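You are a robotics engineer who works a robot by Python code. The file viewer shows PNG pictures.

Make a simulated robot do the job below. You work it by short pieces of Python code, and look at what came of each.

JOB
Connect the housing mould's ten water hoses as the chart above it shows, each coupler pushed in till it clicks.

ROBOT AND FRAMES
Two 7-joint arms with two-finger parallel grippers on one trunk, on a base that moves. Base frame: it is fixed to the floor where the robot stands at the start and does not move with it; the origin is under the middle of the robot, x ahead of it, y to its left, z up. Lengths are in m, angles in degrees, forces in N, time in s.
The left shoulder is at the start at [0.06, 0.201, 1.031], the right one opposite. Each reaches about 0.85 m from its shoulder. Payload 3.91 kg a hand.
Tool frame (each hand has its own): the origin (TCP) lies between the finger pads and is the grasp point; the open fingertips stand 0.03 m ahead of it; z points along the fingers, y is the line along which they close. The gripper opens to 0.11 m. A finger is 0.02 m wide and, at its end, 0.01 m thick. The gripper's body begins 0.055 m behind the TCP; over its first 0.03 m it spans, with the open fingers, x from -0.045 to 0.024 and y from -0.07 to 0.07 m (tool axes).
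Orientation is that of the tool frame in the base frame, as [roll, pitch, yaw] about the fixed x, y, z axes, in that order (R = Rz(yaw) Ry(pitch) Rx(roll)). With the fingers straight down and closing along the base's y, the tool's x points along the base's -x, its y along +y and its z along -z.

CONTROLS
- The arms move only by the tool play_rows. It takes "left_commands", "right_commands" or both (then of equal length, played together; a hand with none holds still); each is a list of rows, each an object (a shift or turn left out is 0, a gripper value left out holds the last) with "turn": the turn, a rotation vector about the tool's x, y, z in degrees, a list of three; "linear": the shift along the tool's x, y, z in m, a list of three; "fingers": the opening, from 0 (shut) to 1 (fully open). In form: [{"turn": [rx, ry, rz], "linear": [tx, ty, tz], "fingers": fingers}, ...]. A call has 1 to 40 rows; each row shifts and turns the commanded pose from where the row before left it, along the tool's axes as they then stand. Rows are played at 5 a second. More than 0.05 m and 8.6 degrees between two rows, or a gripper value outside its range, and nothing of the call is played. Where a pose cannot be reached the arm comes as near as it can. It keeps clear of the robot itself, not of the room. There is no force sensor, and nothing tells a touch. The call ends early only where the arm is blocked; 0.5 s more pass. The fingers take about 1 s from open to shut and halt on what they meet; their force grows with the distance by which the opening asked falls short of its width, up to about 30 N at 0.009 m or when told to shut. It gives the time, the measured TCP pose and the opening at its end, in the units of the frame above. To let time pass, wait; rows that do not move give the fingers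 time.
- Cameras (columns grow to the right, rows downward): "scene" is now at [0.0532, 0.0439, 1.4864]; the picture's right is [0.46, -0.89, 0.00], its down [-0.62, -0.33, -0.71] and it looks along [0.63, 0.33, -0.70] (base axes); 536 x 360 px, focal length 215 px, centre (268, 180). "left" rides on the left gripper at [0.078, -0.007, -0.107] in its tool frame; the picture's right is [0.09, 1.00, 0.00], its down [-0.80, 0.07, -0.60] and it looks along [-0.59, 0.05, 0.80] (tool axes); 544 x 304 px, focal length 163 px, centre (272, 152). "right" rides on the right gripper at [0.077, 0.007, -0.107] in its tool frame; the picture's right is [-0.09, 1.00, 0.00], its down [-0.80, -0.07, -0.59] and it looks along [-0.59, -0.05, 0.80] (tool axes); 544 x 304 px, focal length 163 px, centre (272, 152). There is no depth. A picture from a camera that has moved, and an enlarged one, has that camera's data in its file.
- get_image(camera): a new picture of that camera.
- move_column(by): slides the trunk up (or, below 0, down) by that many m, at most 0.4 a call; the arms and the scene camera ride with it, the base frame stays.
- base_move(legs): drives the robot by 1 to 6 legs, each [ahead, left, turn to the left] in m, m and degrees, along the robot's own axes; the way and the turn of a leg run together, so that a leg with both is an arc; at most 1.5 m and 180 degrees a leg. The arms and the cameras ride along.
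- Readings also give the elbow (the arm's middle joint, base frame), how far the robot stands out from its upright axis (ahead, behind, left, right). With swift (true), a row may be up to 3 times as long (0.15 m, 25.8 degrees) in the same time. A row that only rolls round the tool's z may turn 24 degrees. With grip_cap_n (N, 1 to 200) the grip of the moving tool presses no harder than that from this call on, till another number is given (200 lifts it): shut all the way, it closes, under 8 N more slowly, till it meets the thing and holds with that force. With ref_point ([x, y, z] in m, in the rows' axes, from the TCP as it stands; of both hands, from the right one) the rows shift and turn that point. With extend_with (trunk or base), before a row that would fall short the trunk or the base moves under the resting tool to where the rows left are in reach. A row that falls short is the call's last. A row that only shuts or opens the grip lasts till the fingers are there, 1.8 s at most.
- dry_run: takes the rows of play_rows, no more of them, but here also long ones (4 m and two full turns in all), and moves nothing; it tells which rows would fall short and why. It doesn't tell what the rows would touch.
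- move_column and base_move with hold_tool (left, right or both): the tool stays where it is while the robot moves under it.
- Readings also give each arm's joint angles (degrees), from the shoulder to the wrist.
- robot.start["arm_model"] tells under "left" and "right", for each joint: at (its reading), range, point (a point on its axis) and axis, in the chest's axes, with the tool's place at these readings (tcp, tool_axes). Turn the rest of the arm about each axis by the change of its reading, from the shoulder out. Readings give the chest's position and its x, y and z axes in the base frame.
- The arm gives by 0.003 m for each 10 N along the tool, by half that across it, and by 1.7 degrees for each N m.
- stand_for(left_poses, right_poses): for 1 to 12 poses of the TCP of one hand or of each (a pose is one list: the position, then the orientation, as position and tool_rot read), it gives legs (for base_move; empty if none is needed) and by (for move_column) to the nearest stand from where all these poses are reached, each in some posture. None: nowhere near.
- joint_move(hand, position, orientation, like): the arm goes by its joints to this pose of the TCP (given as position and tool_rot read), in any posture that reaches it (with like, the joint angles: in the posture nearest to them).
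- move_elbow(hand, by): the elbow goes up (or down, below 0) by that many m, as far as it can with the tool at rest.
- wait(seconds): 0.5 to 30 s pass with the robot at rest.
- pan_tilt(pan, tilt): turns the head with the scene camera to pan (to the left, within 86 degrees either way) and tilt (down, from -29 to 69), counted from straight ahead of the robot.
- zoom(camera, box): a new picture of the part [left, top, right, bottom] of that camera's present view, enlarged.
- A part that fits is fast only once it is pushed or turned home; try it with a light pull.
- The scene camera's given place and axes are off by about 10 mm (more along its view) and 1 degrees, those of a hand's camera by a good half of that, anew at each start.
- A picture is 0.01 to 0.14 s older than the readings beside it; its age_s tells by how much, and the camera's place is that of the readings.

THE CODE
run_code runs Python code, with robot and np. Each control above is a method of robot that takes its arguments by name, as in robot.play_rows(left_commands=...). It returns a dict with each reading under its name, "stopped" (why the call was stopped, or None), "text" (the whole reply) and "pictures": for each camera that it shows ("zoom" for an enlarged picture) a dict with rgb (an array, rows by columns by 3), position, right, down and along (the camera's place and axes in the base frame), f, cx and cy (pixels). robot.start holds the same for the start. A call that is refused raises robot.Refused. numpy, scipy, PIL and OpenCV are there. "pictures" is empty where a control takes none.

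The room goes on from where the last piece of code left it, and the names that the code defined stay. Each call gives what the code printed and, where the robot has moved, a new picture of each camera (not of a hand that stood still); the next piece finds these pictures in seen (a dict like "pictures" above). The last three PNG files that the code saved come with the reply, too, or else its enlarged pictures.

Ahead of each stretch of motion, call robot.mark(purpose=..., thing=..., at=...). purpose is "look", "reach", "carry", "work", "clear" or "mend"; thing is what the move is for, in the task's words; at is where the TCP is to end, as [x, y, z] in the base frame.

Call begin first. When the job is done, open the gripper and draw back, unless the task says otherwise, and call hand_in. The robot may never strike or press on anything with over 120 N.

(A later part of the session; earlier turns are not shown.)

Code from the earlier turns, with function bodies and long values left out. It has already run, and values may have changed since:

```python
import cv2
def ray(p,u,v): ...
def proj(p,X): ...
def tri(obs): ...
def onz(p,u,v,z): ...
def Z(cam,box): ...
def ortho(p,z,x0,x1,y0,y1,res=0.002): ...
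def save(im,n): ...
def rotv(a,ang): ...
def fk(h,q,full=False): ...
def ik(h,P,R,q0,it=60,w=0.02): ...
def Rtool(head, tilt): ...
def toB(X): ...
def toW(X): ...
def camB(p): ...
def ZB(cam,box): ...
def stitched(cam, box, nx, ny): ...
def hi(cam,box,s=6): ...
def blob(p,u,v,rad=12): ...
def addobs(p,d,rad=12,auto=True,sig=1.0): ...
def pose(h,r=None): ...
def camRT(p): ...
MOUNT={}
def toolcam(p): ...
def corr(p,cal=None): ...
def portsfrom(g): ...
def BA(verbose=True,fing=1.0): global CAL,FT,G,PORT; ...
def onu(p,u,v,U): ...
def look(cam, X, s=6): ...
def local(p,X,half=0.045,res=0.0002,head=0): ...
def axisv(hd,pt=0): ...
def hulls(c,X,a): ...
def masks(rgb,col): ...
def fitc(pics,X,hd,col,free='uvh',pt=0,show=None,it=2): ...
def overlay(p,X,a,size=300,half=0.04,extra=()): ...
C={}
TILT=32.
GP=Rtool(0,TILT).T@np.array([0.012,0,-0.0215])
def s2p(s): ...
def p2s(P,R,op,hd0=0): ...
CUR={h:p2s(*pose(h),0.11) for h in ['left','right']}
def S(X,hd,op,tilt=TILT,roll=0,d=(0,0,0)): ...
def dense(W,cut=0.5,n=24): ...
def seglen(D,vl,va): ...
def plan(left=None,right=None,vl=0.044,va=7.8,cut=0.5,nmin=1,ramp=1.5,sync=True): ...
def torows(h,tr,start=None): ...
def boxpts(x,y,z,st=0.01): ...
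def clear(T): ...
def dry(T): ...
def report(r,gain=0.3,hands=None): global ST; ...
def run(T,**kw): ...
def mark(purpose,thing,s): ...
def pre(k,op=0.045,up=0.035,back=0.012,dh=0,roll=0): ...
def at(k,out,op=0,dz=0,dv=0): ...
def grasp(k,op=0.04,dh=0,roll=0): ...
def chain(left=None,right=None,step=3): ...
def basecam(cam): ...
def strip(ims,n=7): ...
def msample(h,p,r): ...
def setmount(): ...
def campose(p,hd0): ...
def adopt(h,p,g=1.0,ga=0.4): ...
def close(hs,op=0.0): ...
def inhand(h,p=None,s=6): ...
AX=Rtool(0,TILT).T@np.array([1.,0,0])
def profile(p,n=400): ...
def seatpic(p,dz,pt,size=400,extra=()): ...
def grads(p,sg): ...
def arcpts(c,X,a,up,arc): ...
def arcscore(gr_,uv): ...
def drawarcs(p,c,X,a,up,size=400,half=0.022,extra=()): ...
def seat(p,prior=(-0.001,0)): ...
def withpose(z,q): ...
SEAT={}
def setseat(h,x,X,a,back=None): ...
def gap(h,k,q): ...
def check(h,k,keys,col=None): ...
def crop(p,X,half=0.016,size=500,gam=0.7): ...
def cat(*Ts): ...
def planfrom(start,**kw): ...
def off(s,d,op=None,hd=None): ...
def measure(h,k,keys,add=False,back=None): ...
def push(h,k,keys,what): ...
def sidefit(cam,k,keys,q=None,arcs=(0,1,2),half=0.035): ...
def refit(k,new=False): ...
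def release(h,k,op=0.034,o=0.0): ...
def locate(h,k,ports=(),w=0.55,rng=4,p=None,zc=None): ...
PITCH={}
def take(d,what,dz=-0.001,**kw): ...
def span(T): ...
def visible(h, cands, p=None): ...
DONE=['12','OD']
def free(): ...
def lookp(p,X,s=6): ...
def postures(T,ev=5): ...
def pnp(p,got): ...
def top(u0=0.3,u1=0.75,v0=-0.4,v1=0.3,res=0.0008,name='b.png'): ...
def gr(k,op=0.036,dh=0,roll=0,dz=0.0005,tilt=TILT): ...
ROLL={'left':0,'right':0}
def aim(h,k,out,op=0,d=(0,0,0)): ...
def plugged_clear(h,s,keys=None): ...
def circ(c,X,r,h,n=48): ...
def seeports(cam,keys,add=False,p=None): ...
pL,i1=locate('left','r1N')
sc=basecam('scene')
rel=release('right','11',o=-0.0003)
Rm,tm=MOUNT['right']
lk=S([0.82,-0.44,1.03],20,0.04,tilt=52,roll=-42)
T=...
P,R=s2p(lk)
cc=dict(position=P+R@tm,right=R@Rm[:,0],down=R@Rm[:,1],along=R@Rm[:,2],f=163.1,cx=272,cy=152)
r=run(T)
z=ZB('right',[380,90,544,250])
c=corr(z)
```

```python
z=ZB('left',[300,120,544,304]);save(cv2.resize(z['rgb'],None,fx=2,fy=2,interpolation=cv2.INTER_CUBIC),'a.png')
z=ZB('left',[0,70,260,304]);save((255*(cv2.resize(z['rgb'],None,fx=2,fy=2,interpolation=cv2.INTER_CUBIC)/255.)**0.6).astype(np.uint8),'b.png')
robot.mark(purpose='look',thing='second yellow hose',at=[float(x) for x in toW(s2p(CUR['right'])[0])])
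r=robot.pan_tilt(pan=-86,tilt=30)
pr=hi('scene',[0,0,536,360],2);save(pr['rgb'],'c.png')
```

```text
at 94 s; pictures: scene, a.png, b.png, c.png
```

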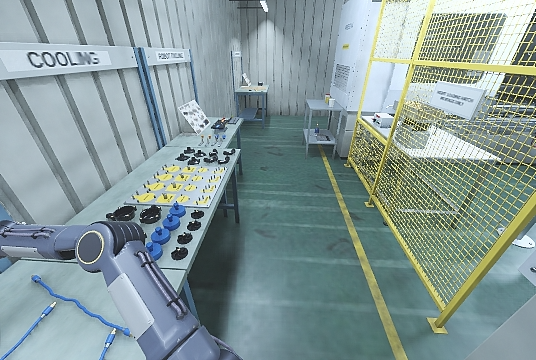

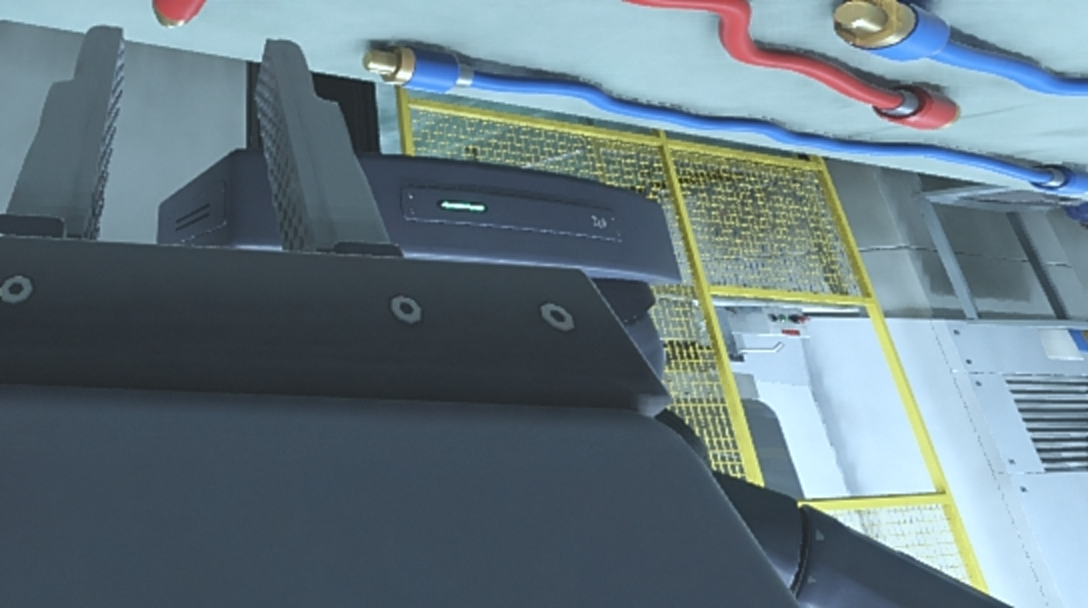

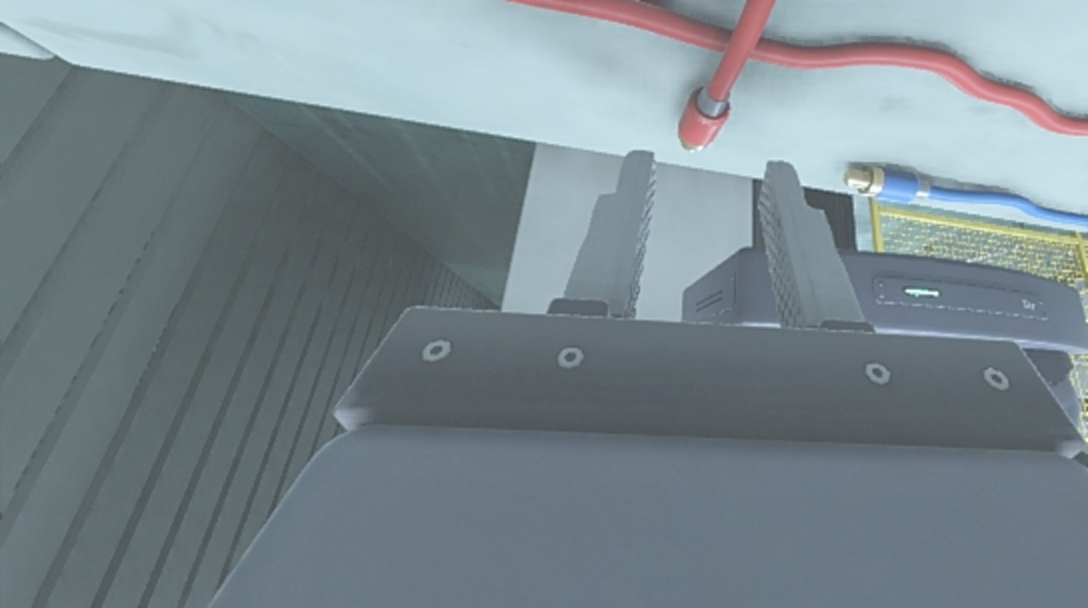

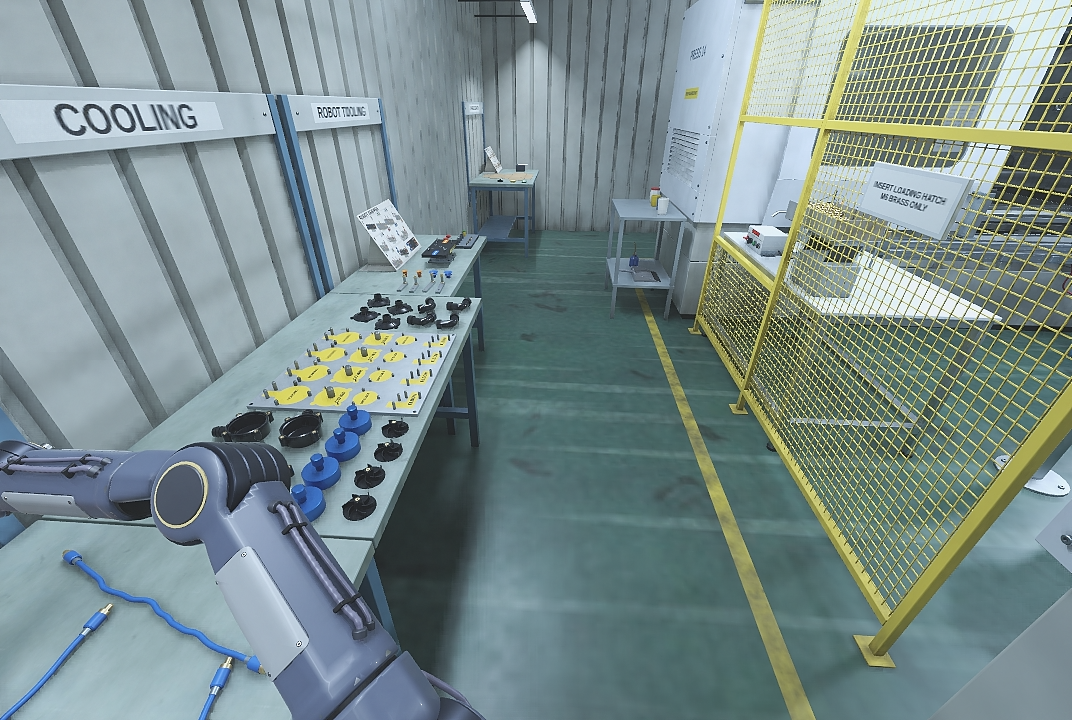

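```python
r=robot.pan_tilt(pan=86,tilt=35)
pl=hi('scene',[0,0,536,360],2);save(pl['rgb'],'c.png')
```

```text
at 97 s; pictures: scene, c.png
```

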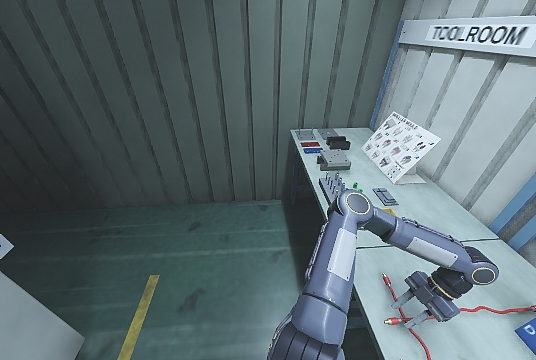

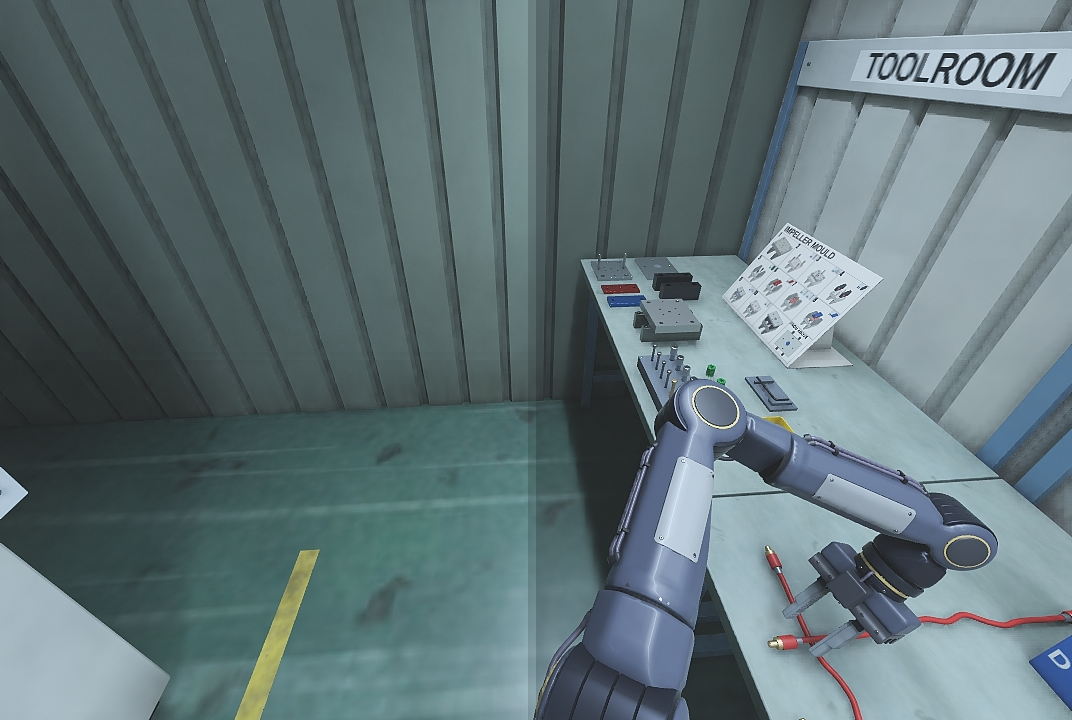

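```python
r=robot.pan_tilt(pan=0,tilt=50)
pL,i1=locate('left','r1N');save(i1,'a.png')
g=gr('r1N',dh=6,dz=-0.001)
SEAT['left']=(GP.copy(),AX,-3.0)
for ro in [-30,-38,-45]:
    ROLL['left']=ro;s=aim('left','OB',0);print(ro,plugged_clear('left',s))
    wl=aim('left','OB',0.024)
    T=planfrom({'left':off(g,0,op=0)},left=[S([0.37,0.33,0.93],-168,0),S([0.38,0.24,1.14],-125,0),S([0.45,-0.05,1.13],-70,0,roll=ro*0.3),S([0.58,-0.22,1.0],-15,0,tilt=34,roll=ro),wl],vl=0.04)
    dry(cat({'left':np.array([g])},T,{'left':np.array([aim('left','OB',-0.008)])}))
postures(T,4)
```

```text
r1N along,side,head,pitch [ 1.3  0.2  0.1 -4. ] score 11.6 -> [0.3741 0.3387 0.8104]
left adopt [-1.3 -0.6  1.2] [0.15 0.23 0.02]
-30 {'OC': 0.029, '6': 0.028}
rows 30 clear {'l-table': (0.049, 0), 'l-mould': (0.016, 29), 'l-OUT': (0.016, 29)}
every row is in reach
-38 {'OC': 0.026, '6': 0.018}
rows 30 clear {'l-table': (0.049, 0), 'l-mould': (0.015, 29), 'l-OUT': (0.016, 29)}
every row is in reach
-45 {'OC': 0.024, '6': 0.009}
rows 30 clear {'l-table': (0.049, 0), 'l-mould': (0.016, 29), 'l-OUT': (0.016, 29)}
every row is in reach
left 3 [   0.37    0.32    0.94 -163.92] [  56.   48.   69.   89.  -45.  108. -139.] elb [0.2  0.47 1.17] 0.0
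left 7 [   0.38    0.26    1.08 -135.74] [  53.   33.   74.   81.  -21.  109. -111.] elb [0.17 0.44 1.25] 0.0
left 11 [   0.41    0.13    1.13 -105.16] [ 37.  26.  68.  81.  -9.  94. -72.] elb [0.18 0.39 1.28] 0.0
left 15 [  0.45  -0.01   1.12 -75.51] [ 12.  32.  55.  81. -13.  73. -31.] elb [0.24 0.33 1.29] 0.0
left 19 [  0.5   -0.12   1.08 -47.61] [ -4.  42.  42.  78. -16.  52.   2.] elb [0.29 0.27 1.27] 0.0
left 23 [  0.57  -0.2    1.01 -20.75] [-16.  53.  27.  75. -17.  24.  29.] elb [0.32 0.2  1.25] 0.1
left 27 [ 0.67 -0.24  0.95  0.67] [-32.  69.   2.  56. -14.  14.  53.] elb [0.33 0.09 1.2 ] 0.0
at 99 s; pictures: scene, a.png
```

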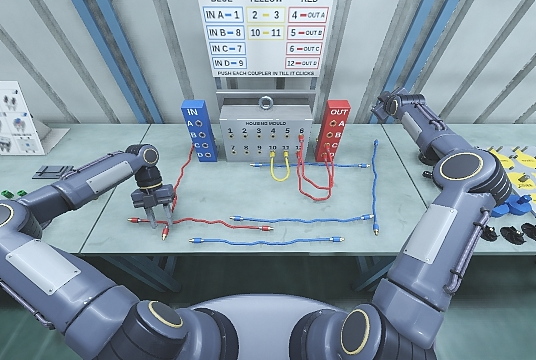

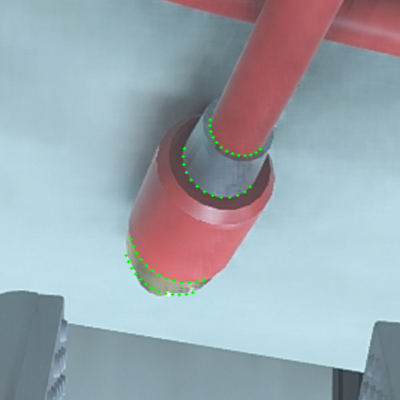

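```python
r=take({'left':'r1N'},'red hose for 5 - OUT B',dz=-0.0015,left=dict(dh=6,tilt=30))
ROLL['left']=-30;wl=aim('left','OB',0.024)
T=plan(left=[S([0.365,0.335,0.93],-168,0),S([0.365,0.29,1.16],-130,0),S([0.45,-0.05,1.13],-70,0,roll=-10),S([0.58,-0.22,1.01],-15,0,tilt=34,roll=-30),wl],vl=0.038)
r=dry(cat(T,{'left':np.array([aim('left','OB',-0.008)])}))
assert 'every row is in reach' in r['text'] and abs(SEAT['left'][0]-GP).max()<0.003
mark('carry','red hose coupler to OUT B',wl);r=run(T)
qL,HL,im=measure('left','OB',['OB','OC','OD']+visible('left',['12','6','5','4','11','10','OA']));save(im,'a.png')
top()
```

```text
left at [0.3741 0.3387 0.8089] [-173.5   30.     0. ] err mm [0.1 0.4 1.6] deg [-0.  -0.1  0. ] open 0.0154 q [56.5, 59.8, 60.8, 92.3, -60.8, 97.0, -147.7]
t 100.1 chest [0.0021 0.001  1.0304] stopped None
left seat [ 1.03 -2.17  0.14 -0.48]
rows 30 clear {'l-mould': (0.015, 29), 'l-OUT': (0.015, 29)}
every row is in reach
left at [ 0.6725 -0.2421  0.9526] [  0.7  34.2 -30. ] err mm [0.2 0.  2. ] deg [-0.1  0.3 -0.1] open 0.0154 q [-36.3, 71.6, 1.2, 45.8, -27.6, 31.7, 59.5]
t 106.4 chest [ 0.0039 -0.0015  1.0313] stopped None
OB [ 1.2 -0.6] 6.5; OC [ 1.2 -0.5] 4.7; OD [ 1.1 -0.4] 3.9; 12 [ 1.  -0.3] 4.4; 11 [ 0.8 -0.3] 4.2; 10 [ 0.5 -0.4] 3.0; 
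pnp left [-1.1  0.4 -0.4] [-0.04 -0.01 -0.06] res 0.3
seat [ 0.89 -2.    0.1  -0.54]
left adopt [ 0.  -1.  -0.5] [-0.31  0.38 -0.01]
left OB sleeve vs home mm (in,left,up) [-24.   -1.1  -0.6] ang [ -0.3   2.5 -30. ]
at 107 s; pictures: scene, left, seat.png, a.png, b.png
```

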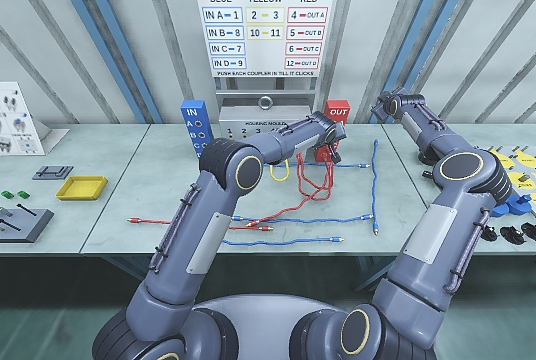

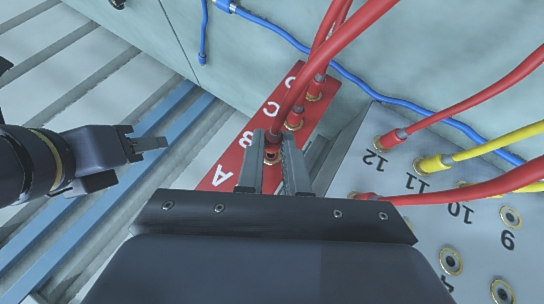

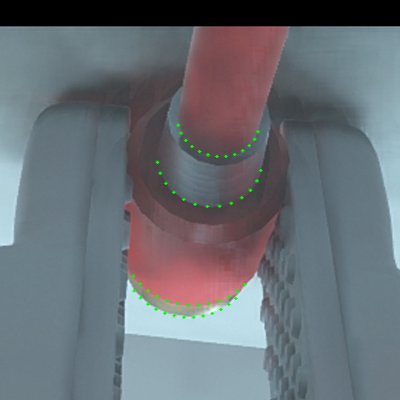

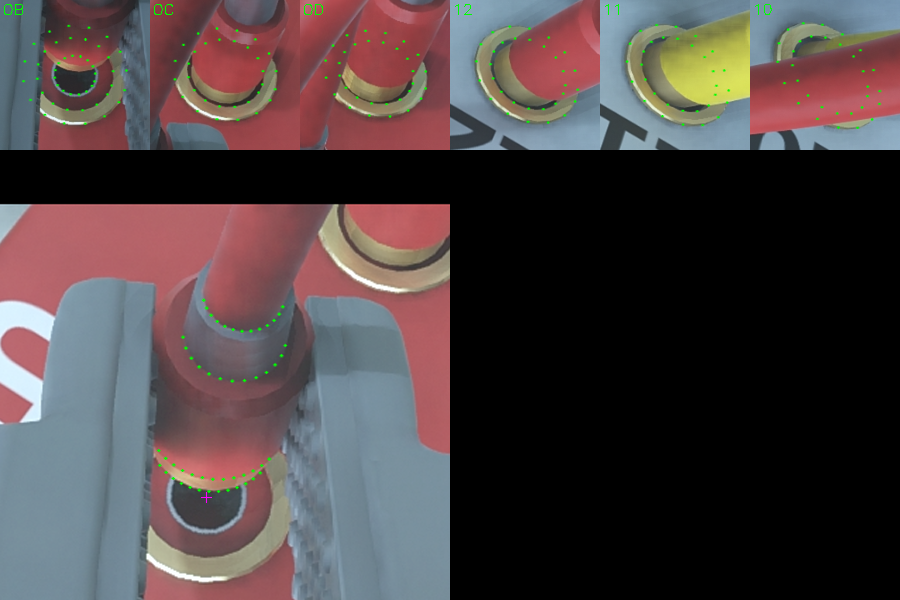

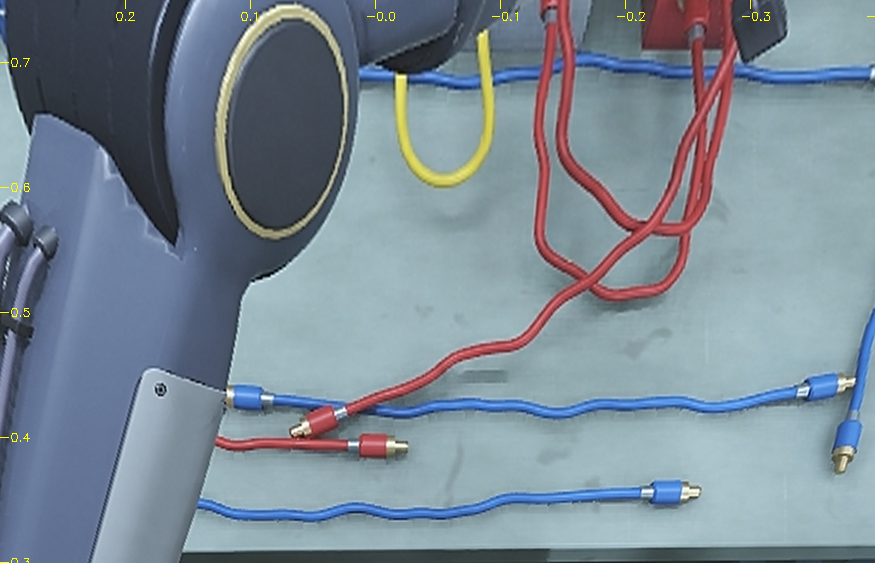

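```python
qL,im,e=push('left','OB',['OC','OD','12','11','9'],'red hose coupler into OUT B');save(im,'a.png')
top(0.33,0.55,-0.15,0.15,0.0004)
```

```text
left at [ 0.6938 -0.2418  0.9526] [  0.7  34.  -30. ] err mm [ 5.6  0.4 -0.7] deg [-0.1  0.2 -0.1] open 0.0153 q [-34.1, 76.2, 3.8, 35.9, -26.2, 36.4, 54.3]
t 108.9 chest [ 0.0056 -0.0008  1.0321] stopped None
OC [1.5 0.2] 4.2; OD [1.5 0.4] 3.5; 12 [1.1 0.5] 4.1; 11 [0.8 0.5] 4.1; 9 [-0.   0.3] 3.8; 
pnp left [-1.6 -0.3 -0.5] [-0.05  0.04 -0.11] res 0.4
seat [ 0.84 -1.32  0.1  -0.08]
left OB sleeve vs home mm (in,left,up) [ 1.2 -0.2 -0.7] ang [ -0.    2.3 -30.1]
at 109 s; pictures: scene, left, a.png, b.png
```

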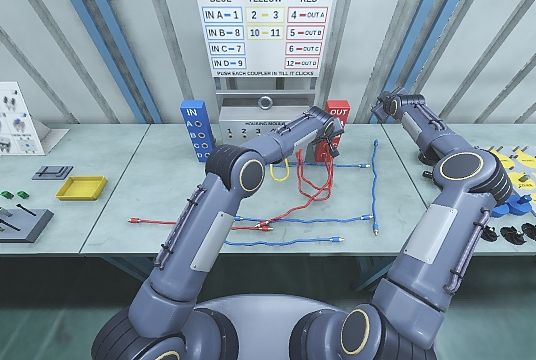

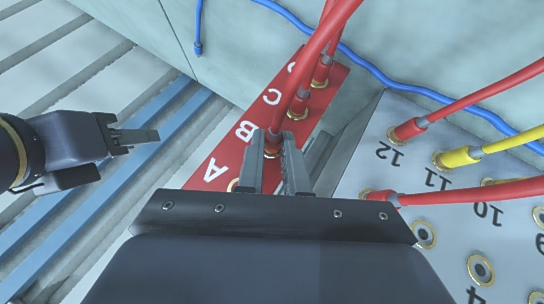

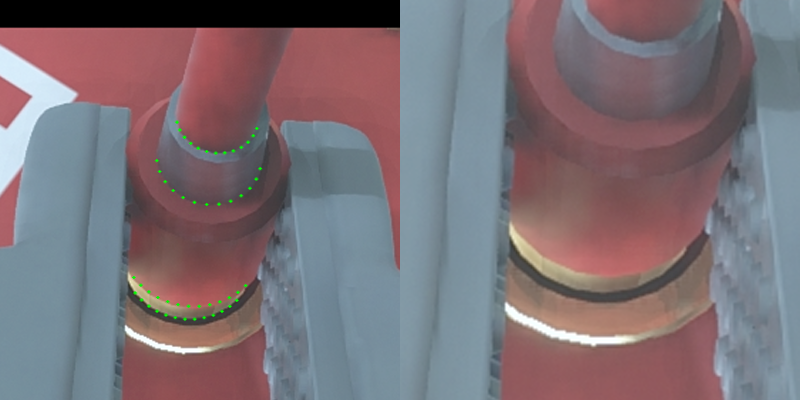

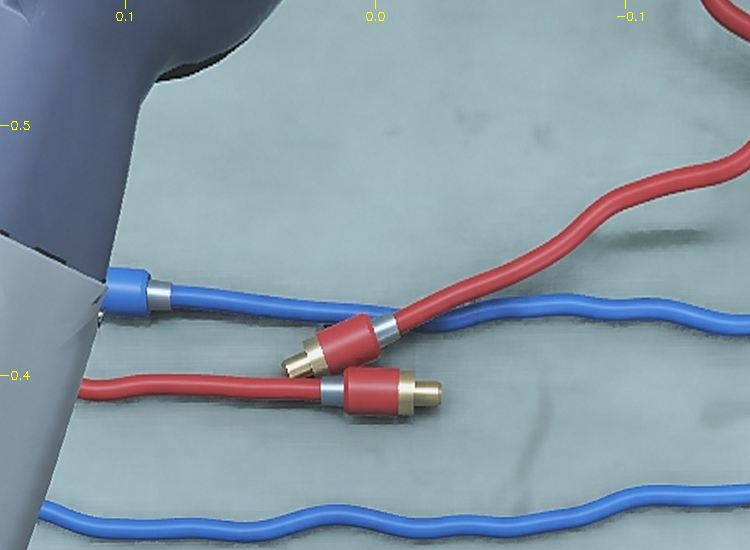

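```python
DONE.append('OB')
TS=ZB('scene',[250,190,320,237]);TS['cam']='scene'
rel=release('left','OB',o=-0.0006)
hp=S([0.453,-0.08,0.885],116,0.035,tilt=8)
T=planfrom({'left':rel[-1]},left=[off(rel[-1],[-0.04,0.028,0.05]),S([0.55,-0.12,1.02],45,0.035,tilt=20,roll=-10),off(hp,[0.005,0,0.06],hd=105),hp])
r=dry(cat({'left':rel},T,{'left':np.array([off(hp,[0,0,-0.065]),off(hp,[0.08,0.02,-0.04],hd=105)])}))
assert 'every row is in reach' in r['text']
mark('clear','red hose coupler in OUT B',T['left'][3]);run({'left':rel})
mark('reach','red hose for 5 - OUT B, behind its free coupler',hp);r=run(T)
pL=basecam('left');z=lookp(pL,[0.44,-0.04,0.82],2);save(cv2.resize(z['rgb'],None,fx=2,fy=2),'a.png');save(cv2.resize(TS['rgb'],None,fx=2,fy=2),'b.png')
```

```text
rows 22 clear {'l-mould': (0.022, 1), 'l-OUT': (0.022, 1)}
every row is in reach
left at [ 0.6972 -0.2417  0.9526] [  0.7  34.  -30. ] err mm [ 0.4  2.4 -1.1] deg [ 0.2 -0.5 -0.1] open 0.0341 q [-33.9, 76.4, 4.2, 35.2, -25.8, 37.3, 53.8]
t 110.5 chest [ 0.0038 -0.0004  1.0321] stopped None
left at [ 0.453 -0.08   0.885] [116.   8.   0.] err mm [-0.6  1.3  1.1] deg [0.3 0.4 0.2] open 0.0341 q [-50.6, 59.0, -21.6, 75.5, -1.1, 67.3, 153.4]
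t 114.5 chest [ 0.0035 -0.0004  1.0316] stopped None
at 115 s; pictures: scene, left, a.png, b.png
```

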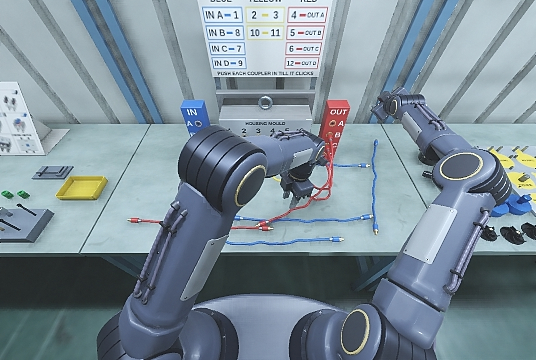

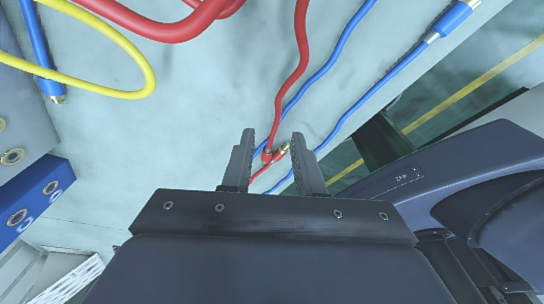

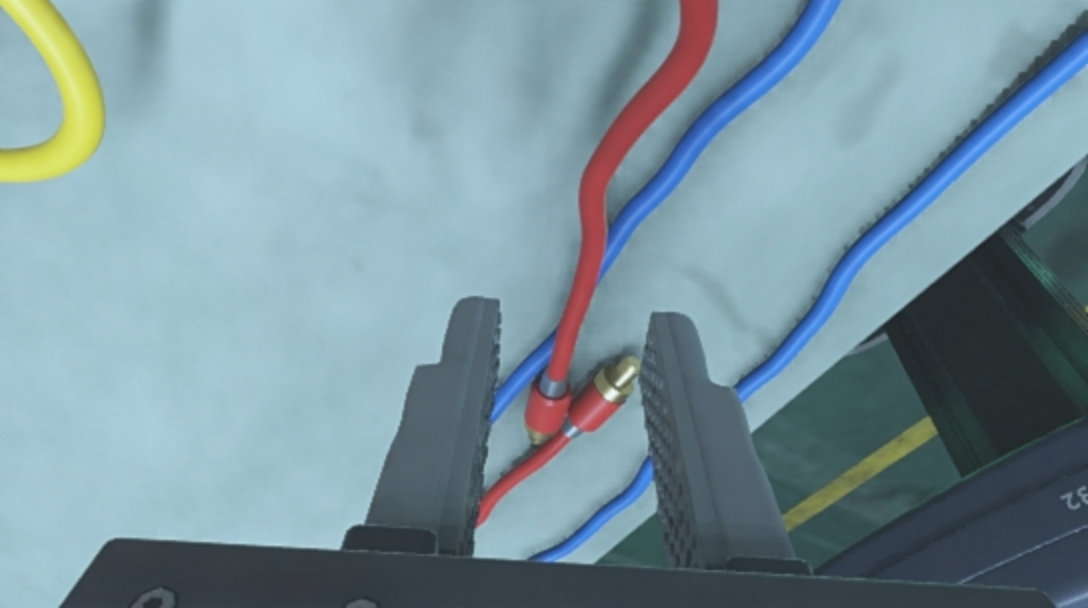

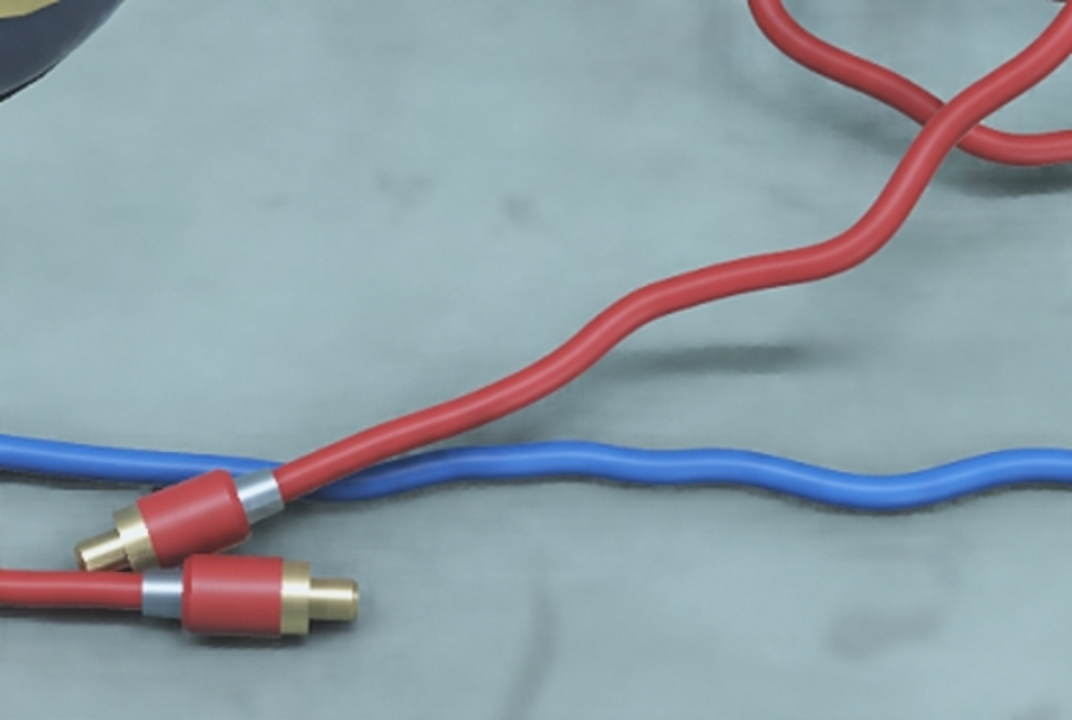

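```python
def hosetri(pa,A,pb,B):
    ca,cb=corr(pa),corr(pb);B=np.array(B,float);t=np.linspace(0,len(B)-1,300);Bi=np.c_[np.interp(t,range(len(B)),B[:,0]),np.interp(t,range(len(B)),B[:,1])]
    for a in A:
        best=min(((tri([(ca,*a),(cb,*b)])) for b in Bi),key=lambda r:r[1][0]);print(a,best[0],round(best[1][0],4))
hosetri(z,np.array([(553,388),(585,280),(594,200),(620,137),(690,55)])/2,TS,np.array([(220,512),(262,493),(400,430),(540,380),(640,305),(740,272),(840,252),(905,190)])/2)
```

```text
[276.5 194. ] [ 0.4135 -0.0009  0.8139] 0.0
[292.5 140. ] [ 0.4351 -0.0587  0.8247] 0.0001
[297. 100.] [ 0.4511 -0.0882  0.8337] 0.0
[310.   68.5] [ 0.4568 -0.1088  0.8396] 0.0
[345.   27.5] [ 0.4576 -0.1353  0.8511] 0.0
at 115 s; pictures: none, as the robot has not moved
```

```python
g=S([0.451,-0.086,0.824],114,0.033,tilt=8)
mark('mend','red hose for 5 - OUT B, behind its free coupler',g)
T=cat(plan(left=[g],nmin=3),{'left':np.array([off(g,0,op=0)])});r=run(T,grip_cap_n=12)
e1=S([0.523,-0.035,0.826],98,0,tilt=8)
T=plan(left=[S([0.475,-0.072,0.86],110,0,tilt=8),e1],vl=0.03)
T=cat(T,{'left':np.array([off(e1,0,op=0.034)])})
mark('mend','red hose for 5 - OUT B, behind its free coupler',e1);r=run(T)
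pL=basecam('left');z=lookp(pL,[0.5,0.05,0.81],3);save(z['rgb'],'a.png')
```

```text
left at [ 0.451 -0.086  0.824] [114.   8.   0.] err mm [-1.3  1.4  2.2] deg [-0.   0.5  0.3] open 0.0079 q [-49.5, 65.1, -20.8, 76.9, -0.8, 59.8, 152.2]
t 117.2 chest [ 0.0035 -0.0004  1.0316] stopped None
left at [ 0.523 -0.035  0.826] [98.  8.  0.] err mm [-0.8  2.4 -0.5] deg [0.1 0.2 0.2] open 0.0341 q [-39.1, 65.7, -18.5, 69.5, -7.8, 61.5, 132.0]
t 119.1 chest [ 0.0036 -0.0002  1.0321] stopped None
at 119 s; pictures: scene, left, a.png
```

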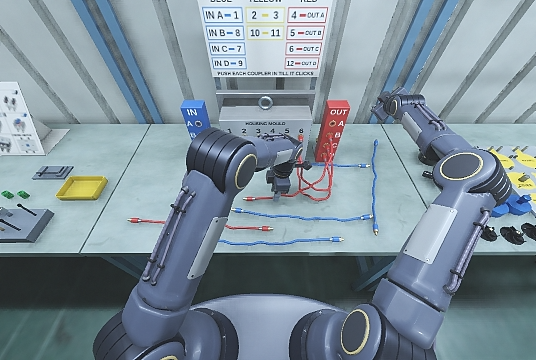

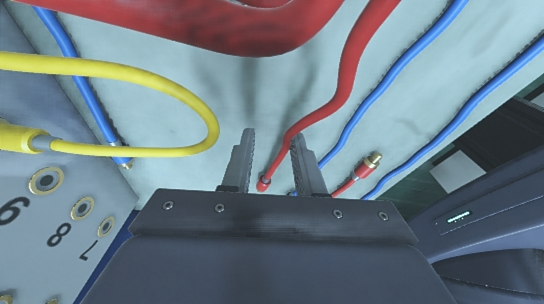

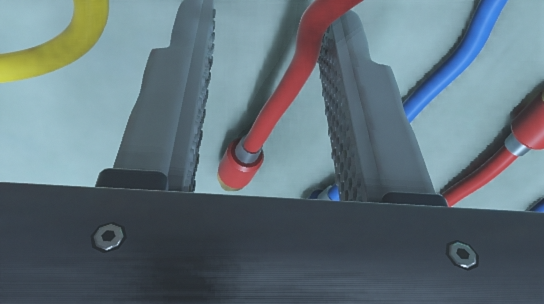

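```python
c=corr(basecam('scene'));X=onz(c,248.5,199.5,0.811);print(X)
C['r1F']=('red',X,92.);im=refit('r1F',True)
_,X,hd=C['r1F']
pl_=S(X-axisv(hd)*0.015,hd+4,0.036,tilt=26,d=(-0.004,0,0.05))
T=plan(left=[off(CUR['left'],[-0.008,0,0.06]),pl_],vl=0.03);dry(T)
mark('reach','free coupler of the red hose for 5 - OUT B',pl_);r=run(T)
top(0.33,0.65,-0.2,0.25,0.0005)
```

```text
[0.5104 0.0663 0.811 ]
r1F [0.5149 0.0615 0.8088] 93.5
rows 6 clear {}
every row is in reach
left at [0.5118 0.0466 0.8588] [97.5 26.   0. ] err mm [-0.8  1.5  0.2] deg [0.4 0.2 0.4] open 0.0361 q [-42.8, 64.6, -26.2, 71.7, -15.7, 72.7, 131.9]
t 121.3 chest [ 0.0036 -0.0002  1.0321] stopped None
at 121 s; pictures: scene, left, b.png
```

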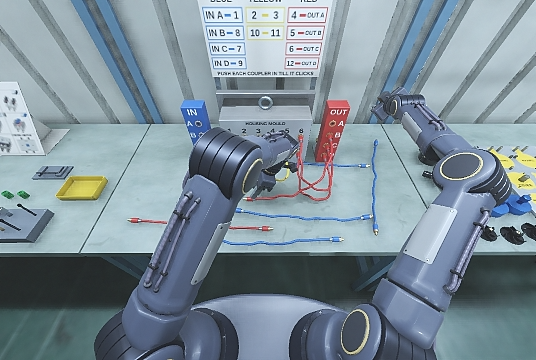

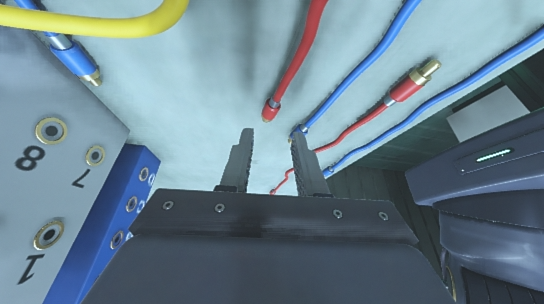

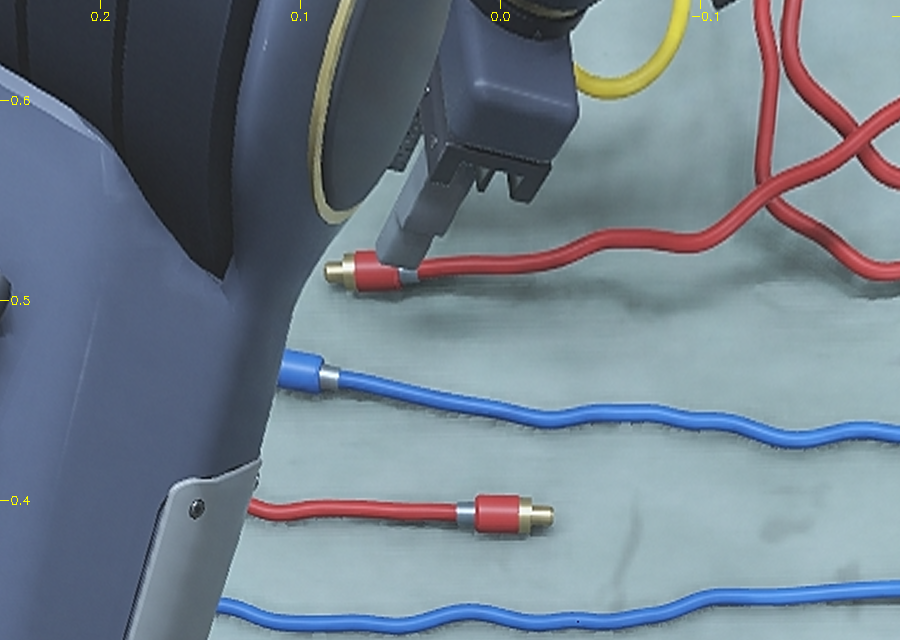

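```python
pL,i1=locate('left','r1F',['7','8','1']);save(i1,'a.png')
def take(d,what,dz=-0.001,**kw):
    g={h:gr(k,dz=dz,**kw.get(h,{})) for h,k in d.items()}
    mark('reach',what,next(iter(g.values())))
    T=plan(**{h:[s] for h,s in g.items()},nmin=3)
    T=cat(T,{h:np.array([off(s,0,op=0)]) for h,s in g.items()})
    r=run(T,grip_cap_n=200);ims=[];ok=True
    for h in d:
        x,X,a,im=seat(inhand(h));print(h,'seat',x.round(2));setseat(h,x,X,a);ims.append(im)
        ok&=(-3<x[0]<2.5) and abs(x[1])<9 and 0.0143<r[h+'_opening']<0.016
    save(np.hstack(ims),'seat.png');return ok
print(PITCH['r1F'])
ok=take({'left':'r1F'},'free coupler of the red hose for 5 - OUT B',dz=-0.0012,left=dict(tilt=TILT+0.6*min(PITCH['r1F'],0)))
assert ok
ROLL['left']=0;wl=aim('left','5',0.024)
T=plan(left=[off(CUR['left'],[0.005,-0.01,0.08],hd=78),S([0.61,-0.04,0.96],18,0),wl],vl=0.04);r=dry(T)
print(plugged_clear('left',aim('left','5',0)))
mark('carry','red hose coupler to socket 5',wl);r=run(T)
qL,HL,im=measure('left','5',['5']+visible('left',['1','2','3','4','6','8','9','OB','OC']));save(im,'b.png')
```

```text
7 [1.3 0.4] 8.4; 8 [1.6 0.5] 8.7; 1 [1.4 0.1] 8.3; 
pnp left [-0.4 -0.3 -0.6] [ 0.05 -0.04 -0.  ] res 0.4
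r1F along,side,head,pitch [ 1.5  3.1 -8.4 -7.9] score 11.4 -> [0.5118 0.062  0.8095]
left adopt [-0.5  1.1 -0. ] [0.21 0.25 0.33]
-7.870643387548977
left at [0.5118 0.062  0.8083] [85.1 27.3  0. ] err mm [0.7 1.1 1.5] deg [ 0.2 -0.1  0.3] open 0.0153 q [-42.0, 66.9, -25.1, 78.6, -22.1, 60.4, 126.9]
t 123.9 chest [ 0.0031 -0.      1.0306] stopped None
left seat [ 1.29 -3.37  0.22 -0.14]
rows 14 clear {'l-mould': (0.049, 13)}
every row is in reach
{'6': 0.02}
left at [ 0.6708 -0.0782  0.9448] [ 0.7 35.4  0. ] err mm [0.2 1.1 0.8] deg [ 0.2 -0.1  0.2] open 0.0154 q [-36.0, 61.2, -7.9, 60.5, -41.1, 44.2, 54.4]
t 127.3 chest [ 0.0035 -0.      1.0305] stopped None
5 [ 0.6 -0.7] 5.9; 1 [-0.4 -0.6] 8.5; 2 [-0.1 -0.6] 8.5; 3 [ 0.2 -0.7] 8.7; 8 [ 0.1 -0.5] 8.9; 9 [ 0.3 -0.6] 8.7; OB [ 0.6 -1.1] 4.7; OC [ 0.5 -1.2] 4.8; 
pnp left [-0.7  0.6 -0.4] [-0.06  0.08 -0.09] res 0.4
seat [ 1.32 -3.47  0.24  0.08]
left adopt [-0.4  0.4 -0.3] [0.29 0.03 0.18]
left 5 sleeve vs home mm (in,left,up) [-24.4   0.5  -0.2] ang [0.3 3.4 0.2]
at 127 s; pictures: scene, left, a.png, seat.png, b.png
```

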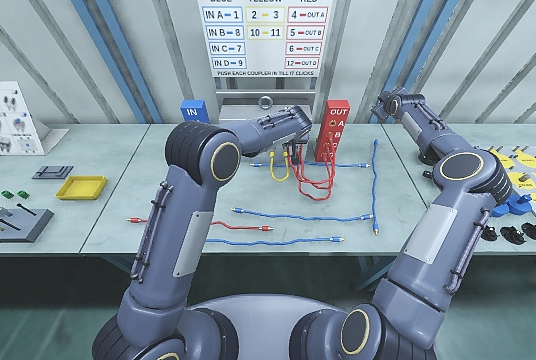

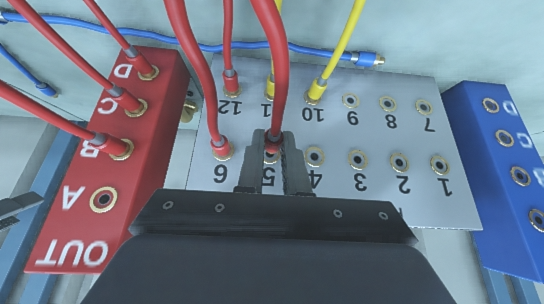

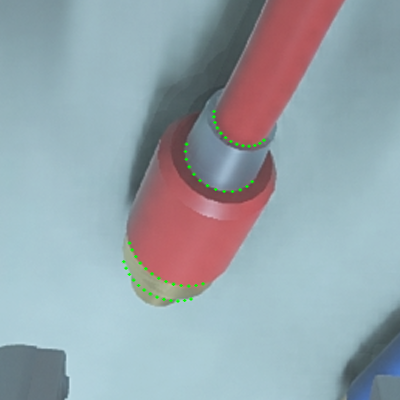

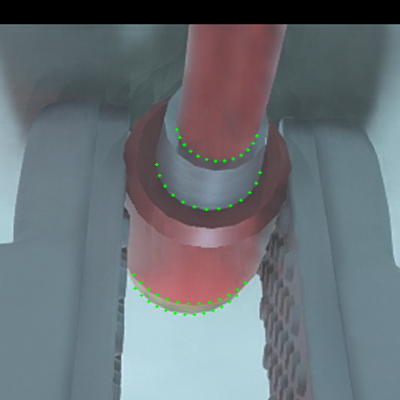

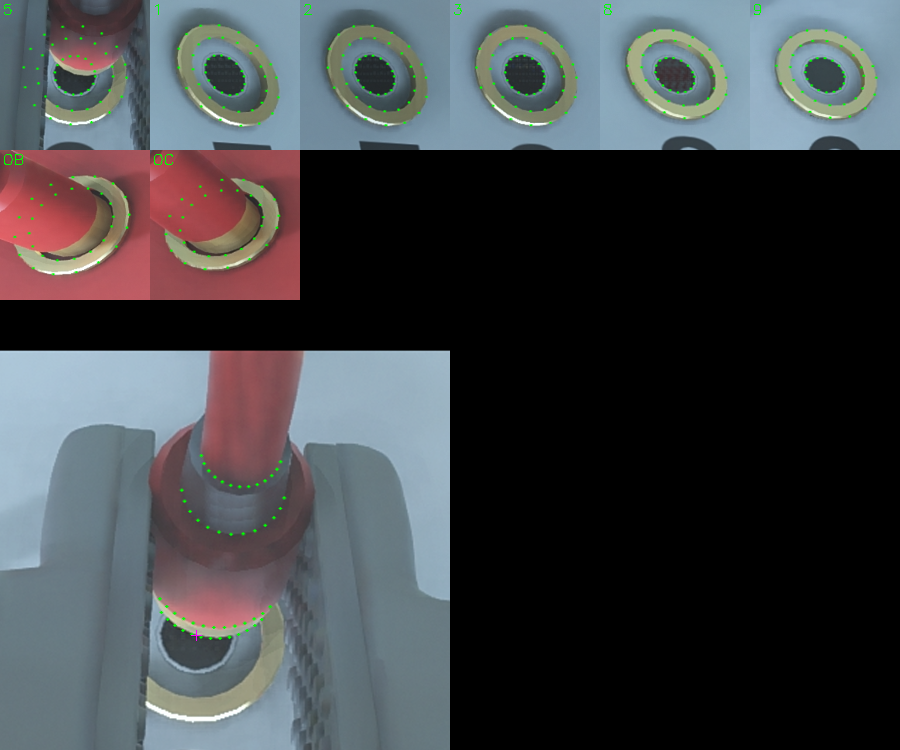

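```python
save(strip([sidefit('left',k,[],qL,arcs=(0,1,2))[1] for k in ['OB','OC','OD','6','12','10']],3),'c.png')
qL,im,e=push('left','5',['1','2','3','9','OB'],'red hose coupler into socket 5');save(im,'a.png')
top(0.3,0.65,-0.55,0.5,0.001)
```

```text
OB out mm -0.4 pitch 1.5 0 score 8.6
OC out mm 0.0 pitch 1.5 1.5 score 9.1
OD out mm -0.2 pitch 1.5 1.5 score 9.2
6 out mm -0.6 pitch 0.8 -1.5 score 9.3
12 out mm 0.0 pitch 1.5 -1.5 score 9.6
10 out mm 1.4 pitch -0.6 -1.5 score 7.9
left at [ 0.692  -0.078   0.9448] [ 0.7 35.5  0. ] err mm [5.6 0.9 0.5] deg [-0.3  0.1 -0.3] open 0.0153 q [-33.5, 64.3, -6.4, 53.5, -39.8, 45.7, 50.1]
t 129.5 chest [ 0.0042 -0.0004  1.0301] stopped None
1 [-1.   0.2] 7.8; 2 [-0.8  0.3] 8.2; 3 [-0.7  0.4] 8.4; 9 [-0.9  0.3] 8.5; OB [-1.4  0.6] 4.4; 
pnp left [ 0.4 -0.4  0.3] [0.01 0.11 0.06] res 0.2
seat [ 1.75 -1.53  0.2  -0.21]
left 5 sleeve vs home mm (in,left,up) [ 2.5  0.2 -0.7] ang [-0.2  3.7 -0.3]
at 129 s; pictures: scene, left, c.png, a.png, b.png
```

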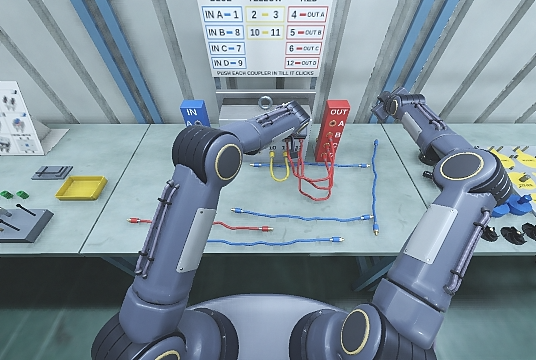

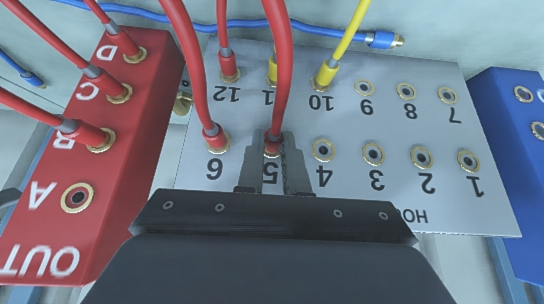

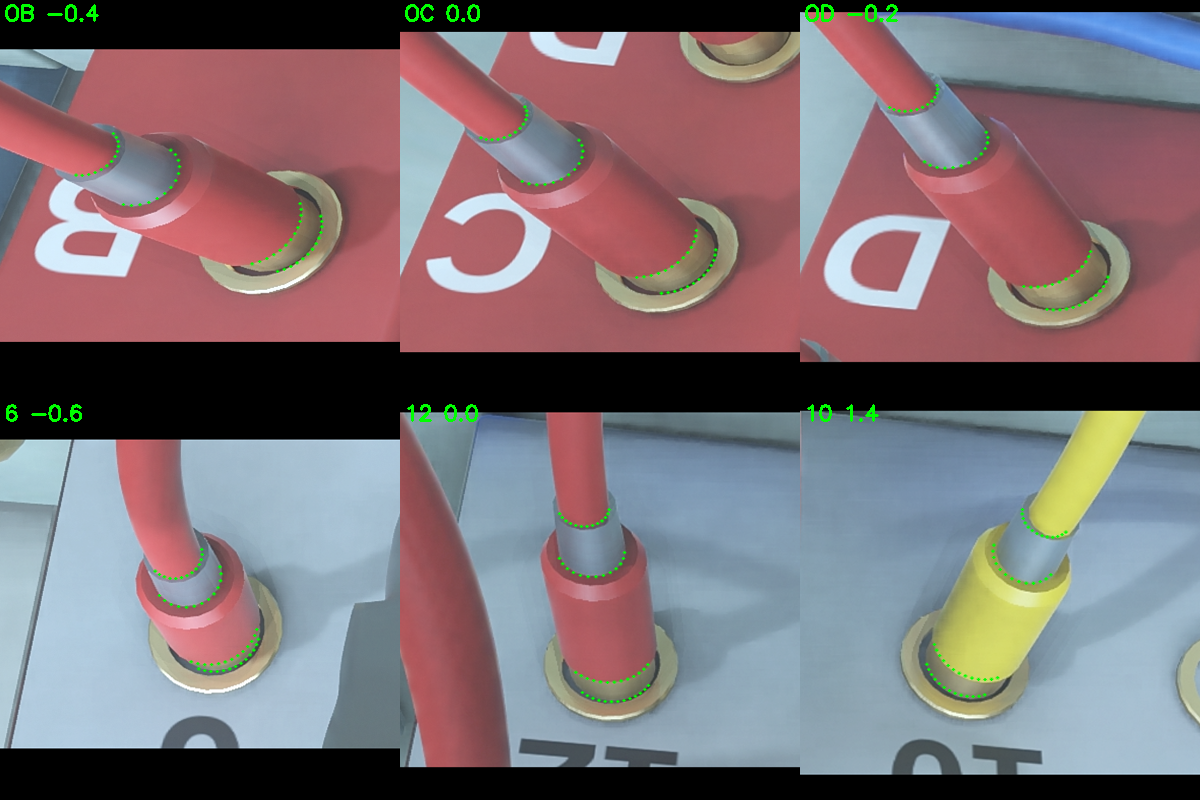

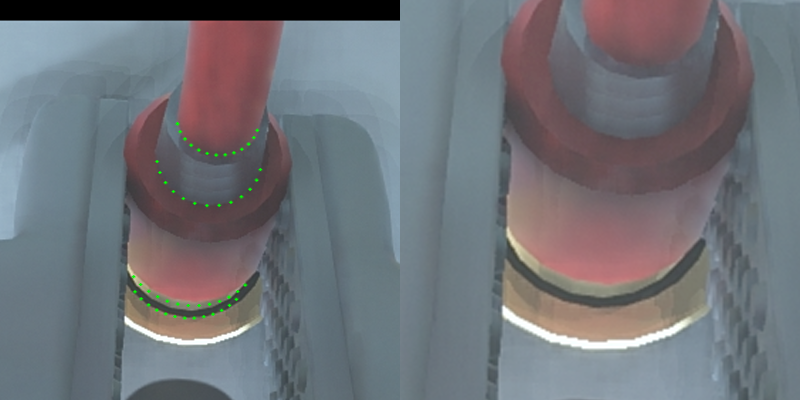

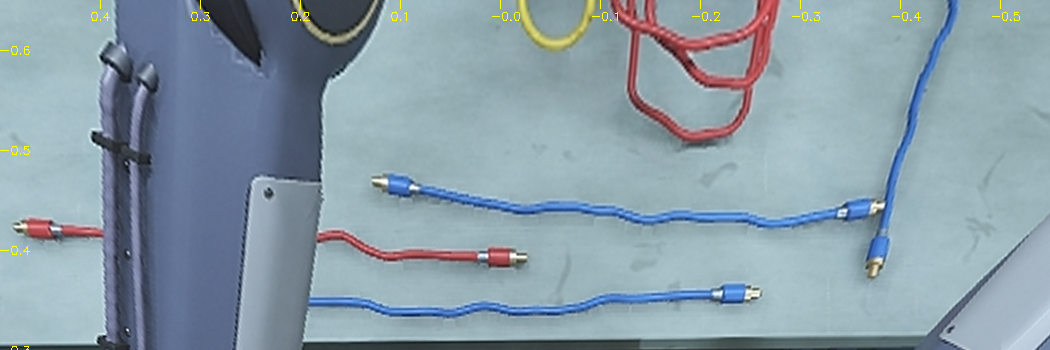

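```python
DONE.append('5')
C['b2L']=('blue',np.array([0.467,0.10,0.8088]),82.);C['b2R']=('blue',np.array([0.442,-0.357,0.8088]),-80.)
save(np.hstack([refit('b2L',True),refit('b2R',True)]),'c.png')
rel=release('left','5',o=-0.002)
pl_,pr_=pre('b2L',op=0.036),pre('b2R',op=0.031)
T=planfrom({'left':rel[-1]},left=[off(rel[-1],[-0.035,0,0.055]),S([0.56,0.02,0.99],35,0.036),off(pl_,[0.005,-0.01,0.08],hd=72),pl_],
   right=[S([0.73,-0.44,1.03],10,0.036,tilt=45,roll=-28),S([0.56,-0.40,0.99],-35,0.031,tilt=35,roll=-5),off(pr_,[0.005,0,0.08],hd=-70),pr_])
r=dry(cat({'left':rel},T));assert 'every row is in reach' in r['text']
mark('clear','red hose coupler in socket 5',T['left'][3]);run({'left':rel})
mark('reach','blue hose for IN D - 9',pl_);r=run(T)
pL,i1=locate('left','b2L',visible('left',['ID','IC','7','8']));pR,i2=locate('right','b2R');save(np.hstack([i1,i2]),'a.png')
```

```text
b2L [0.4636 0.0998 0.8088] 80.1
b2R [ 0.4396 -0.3543  0.8088] -79.9
rows 20 clear {'l-mould': (0.023, 1)}
every row is in reach
left at [ 0.6968 -0.078   0.9448] [ 0.7 35.5  0. ] err mm [1.1 0.1 1.7] deg [-0.1 -0.3 -0.1] open 0.0342 q [-33.2, 65.0, -6.1, 52.1, -39.3, 46.8, 49.3]
t 130.5 chest [ 0.0037 -0.0011  1.0307] stopped None
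left at [0.4616 0.0879 0.8438] [80.1 32.   0. ] err mm [ 1.3  2.  -0.4] deg [-0.1  0.1  0.2] open 0.0353 q [-48.8, 58.3, -26.8, 93.9, -28.9, 57.6, 129.6]
right at [ 0.4374 -0.3424  0.8438] [-79.9  32.    0. ] err mm [ 0.6  0.5 -0.9] deg [ 0.2  0.  -0.4] open 0.031 q [-18.2, 37.0, -26.5, 113.8, -61.7, 41.3, 127.8]
t 134.8 chest [ 0.0024 -0.      1.0296] stopped None
ID [ 1.1 -0.5] 10.4; 7 [ 1.2 -0.6] 8.6; 8 [ 1.2 -0.6] 8.3; 
pnp left [-0.4  0.4 -0.2] [ 0.   -0.06 -0.03] res 0.3
b2L along,side,head,pitch [-0.1  1.4 -0.8  0.4] score 11.5 -> [0.4622 0.1    0.8088]
left adopt [ 0.5  0.7 -0.4] [-0.21  0.09  0.24]
b2R along,side,head,pitch [ 2.8 -0.8 -0.1  0.5] score 11.9 -> [ 0.4391 -0.3556  0.8099]
right adopt [-0.1 -0.4 -0.6] [ 0.16 -0.06 -0.53]
at 135 s; pictures: scene, right, left, c.png, a.png
```

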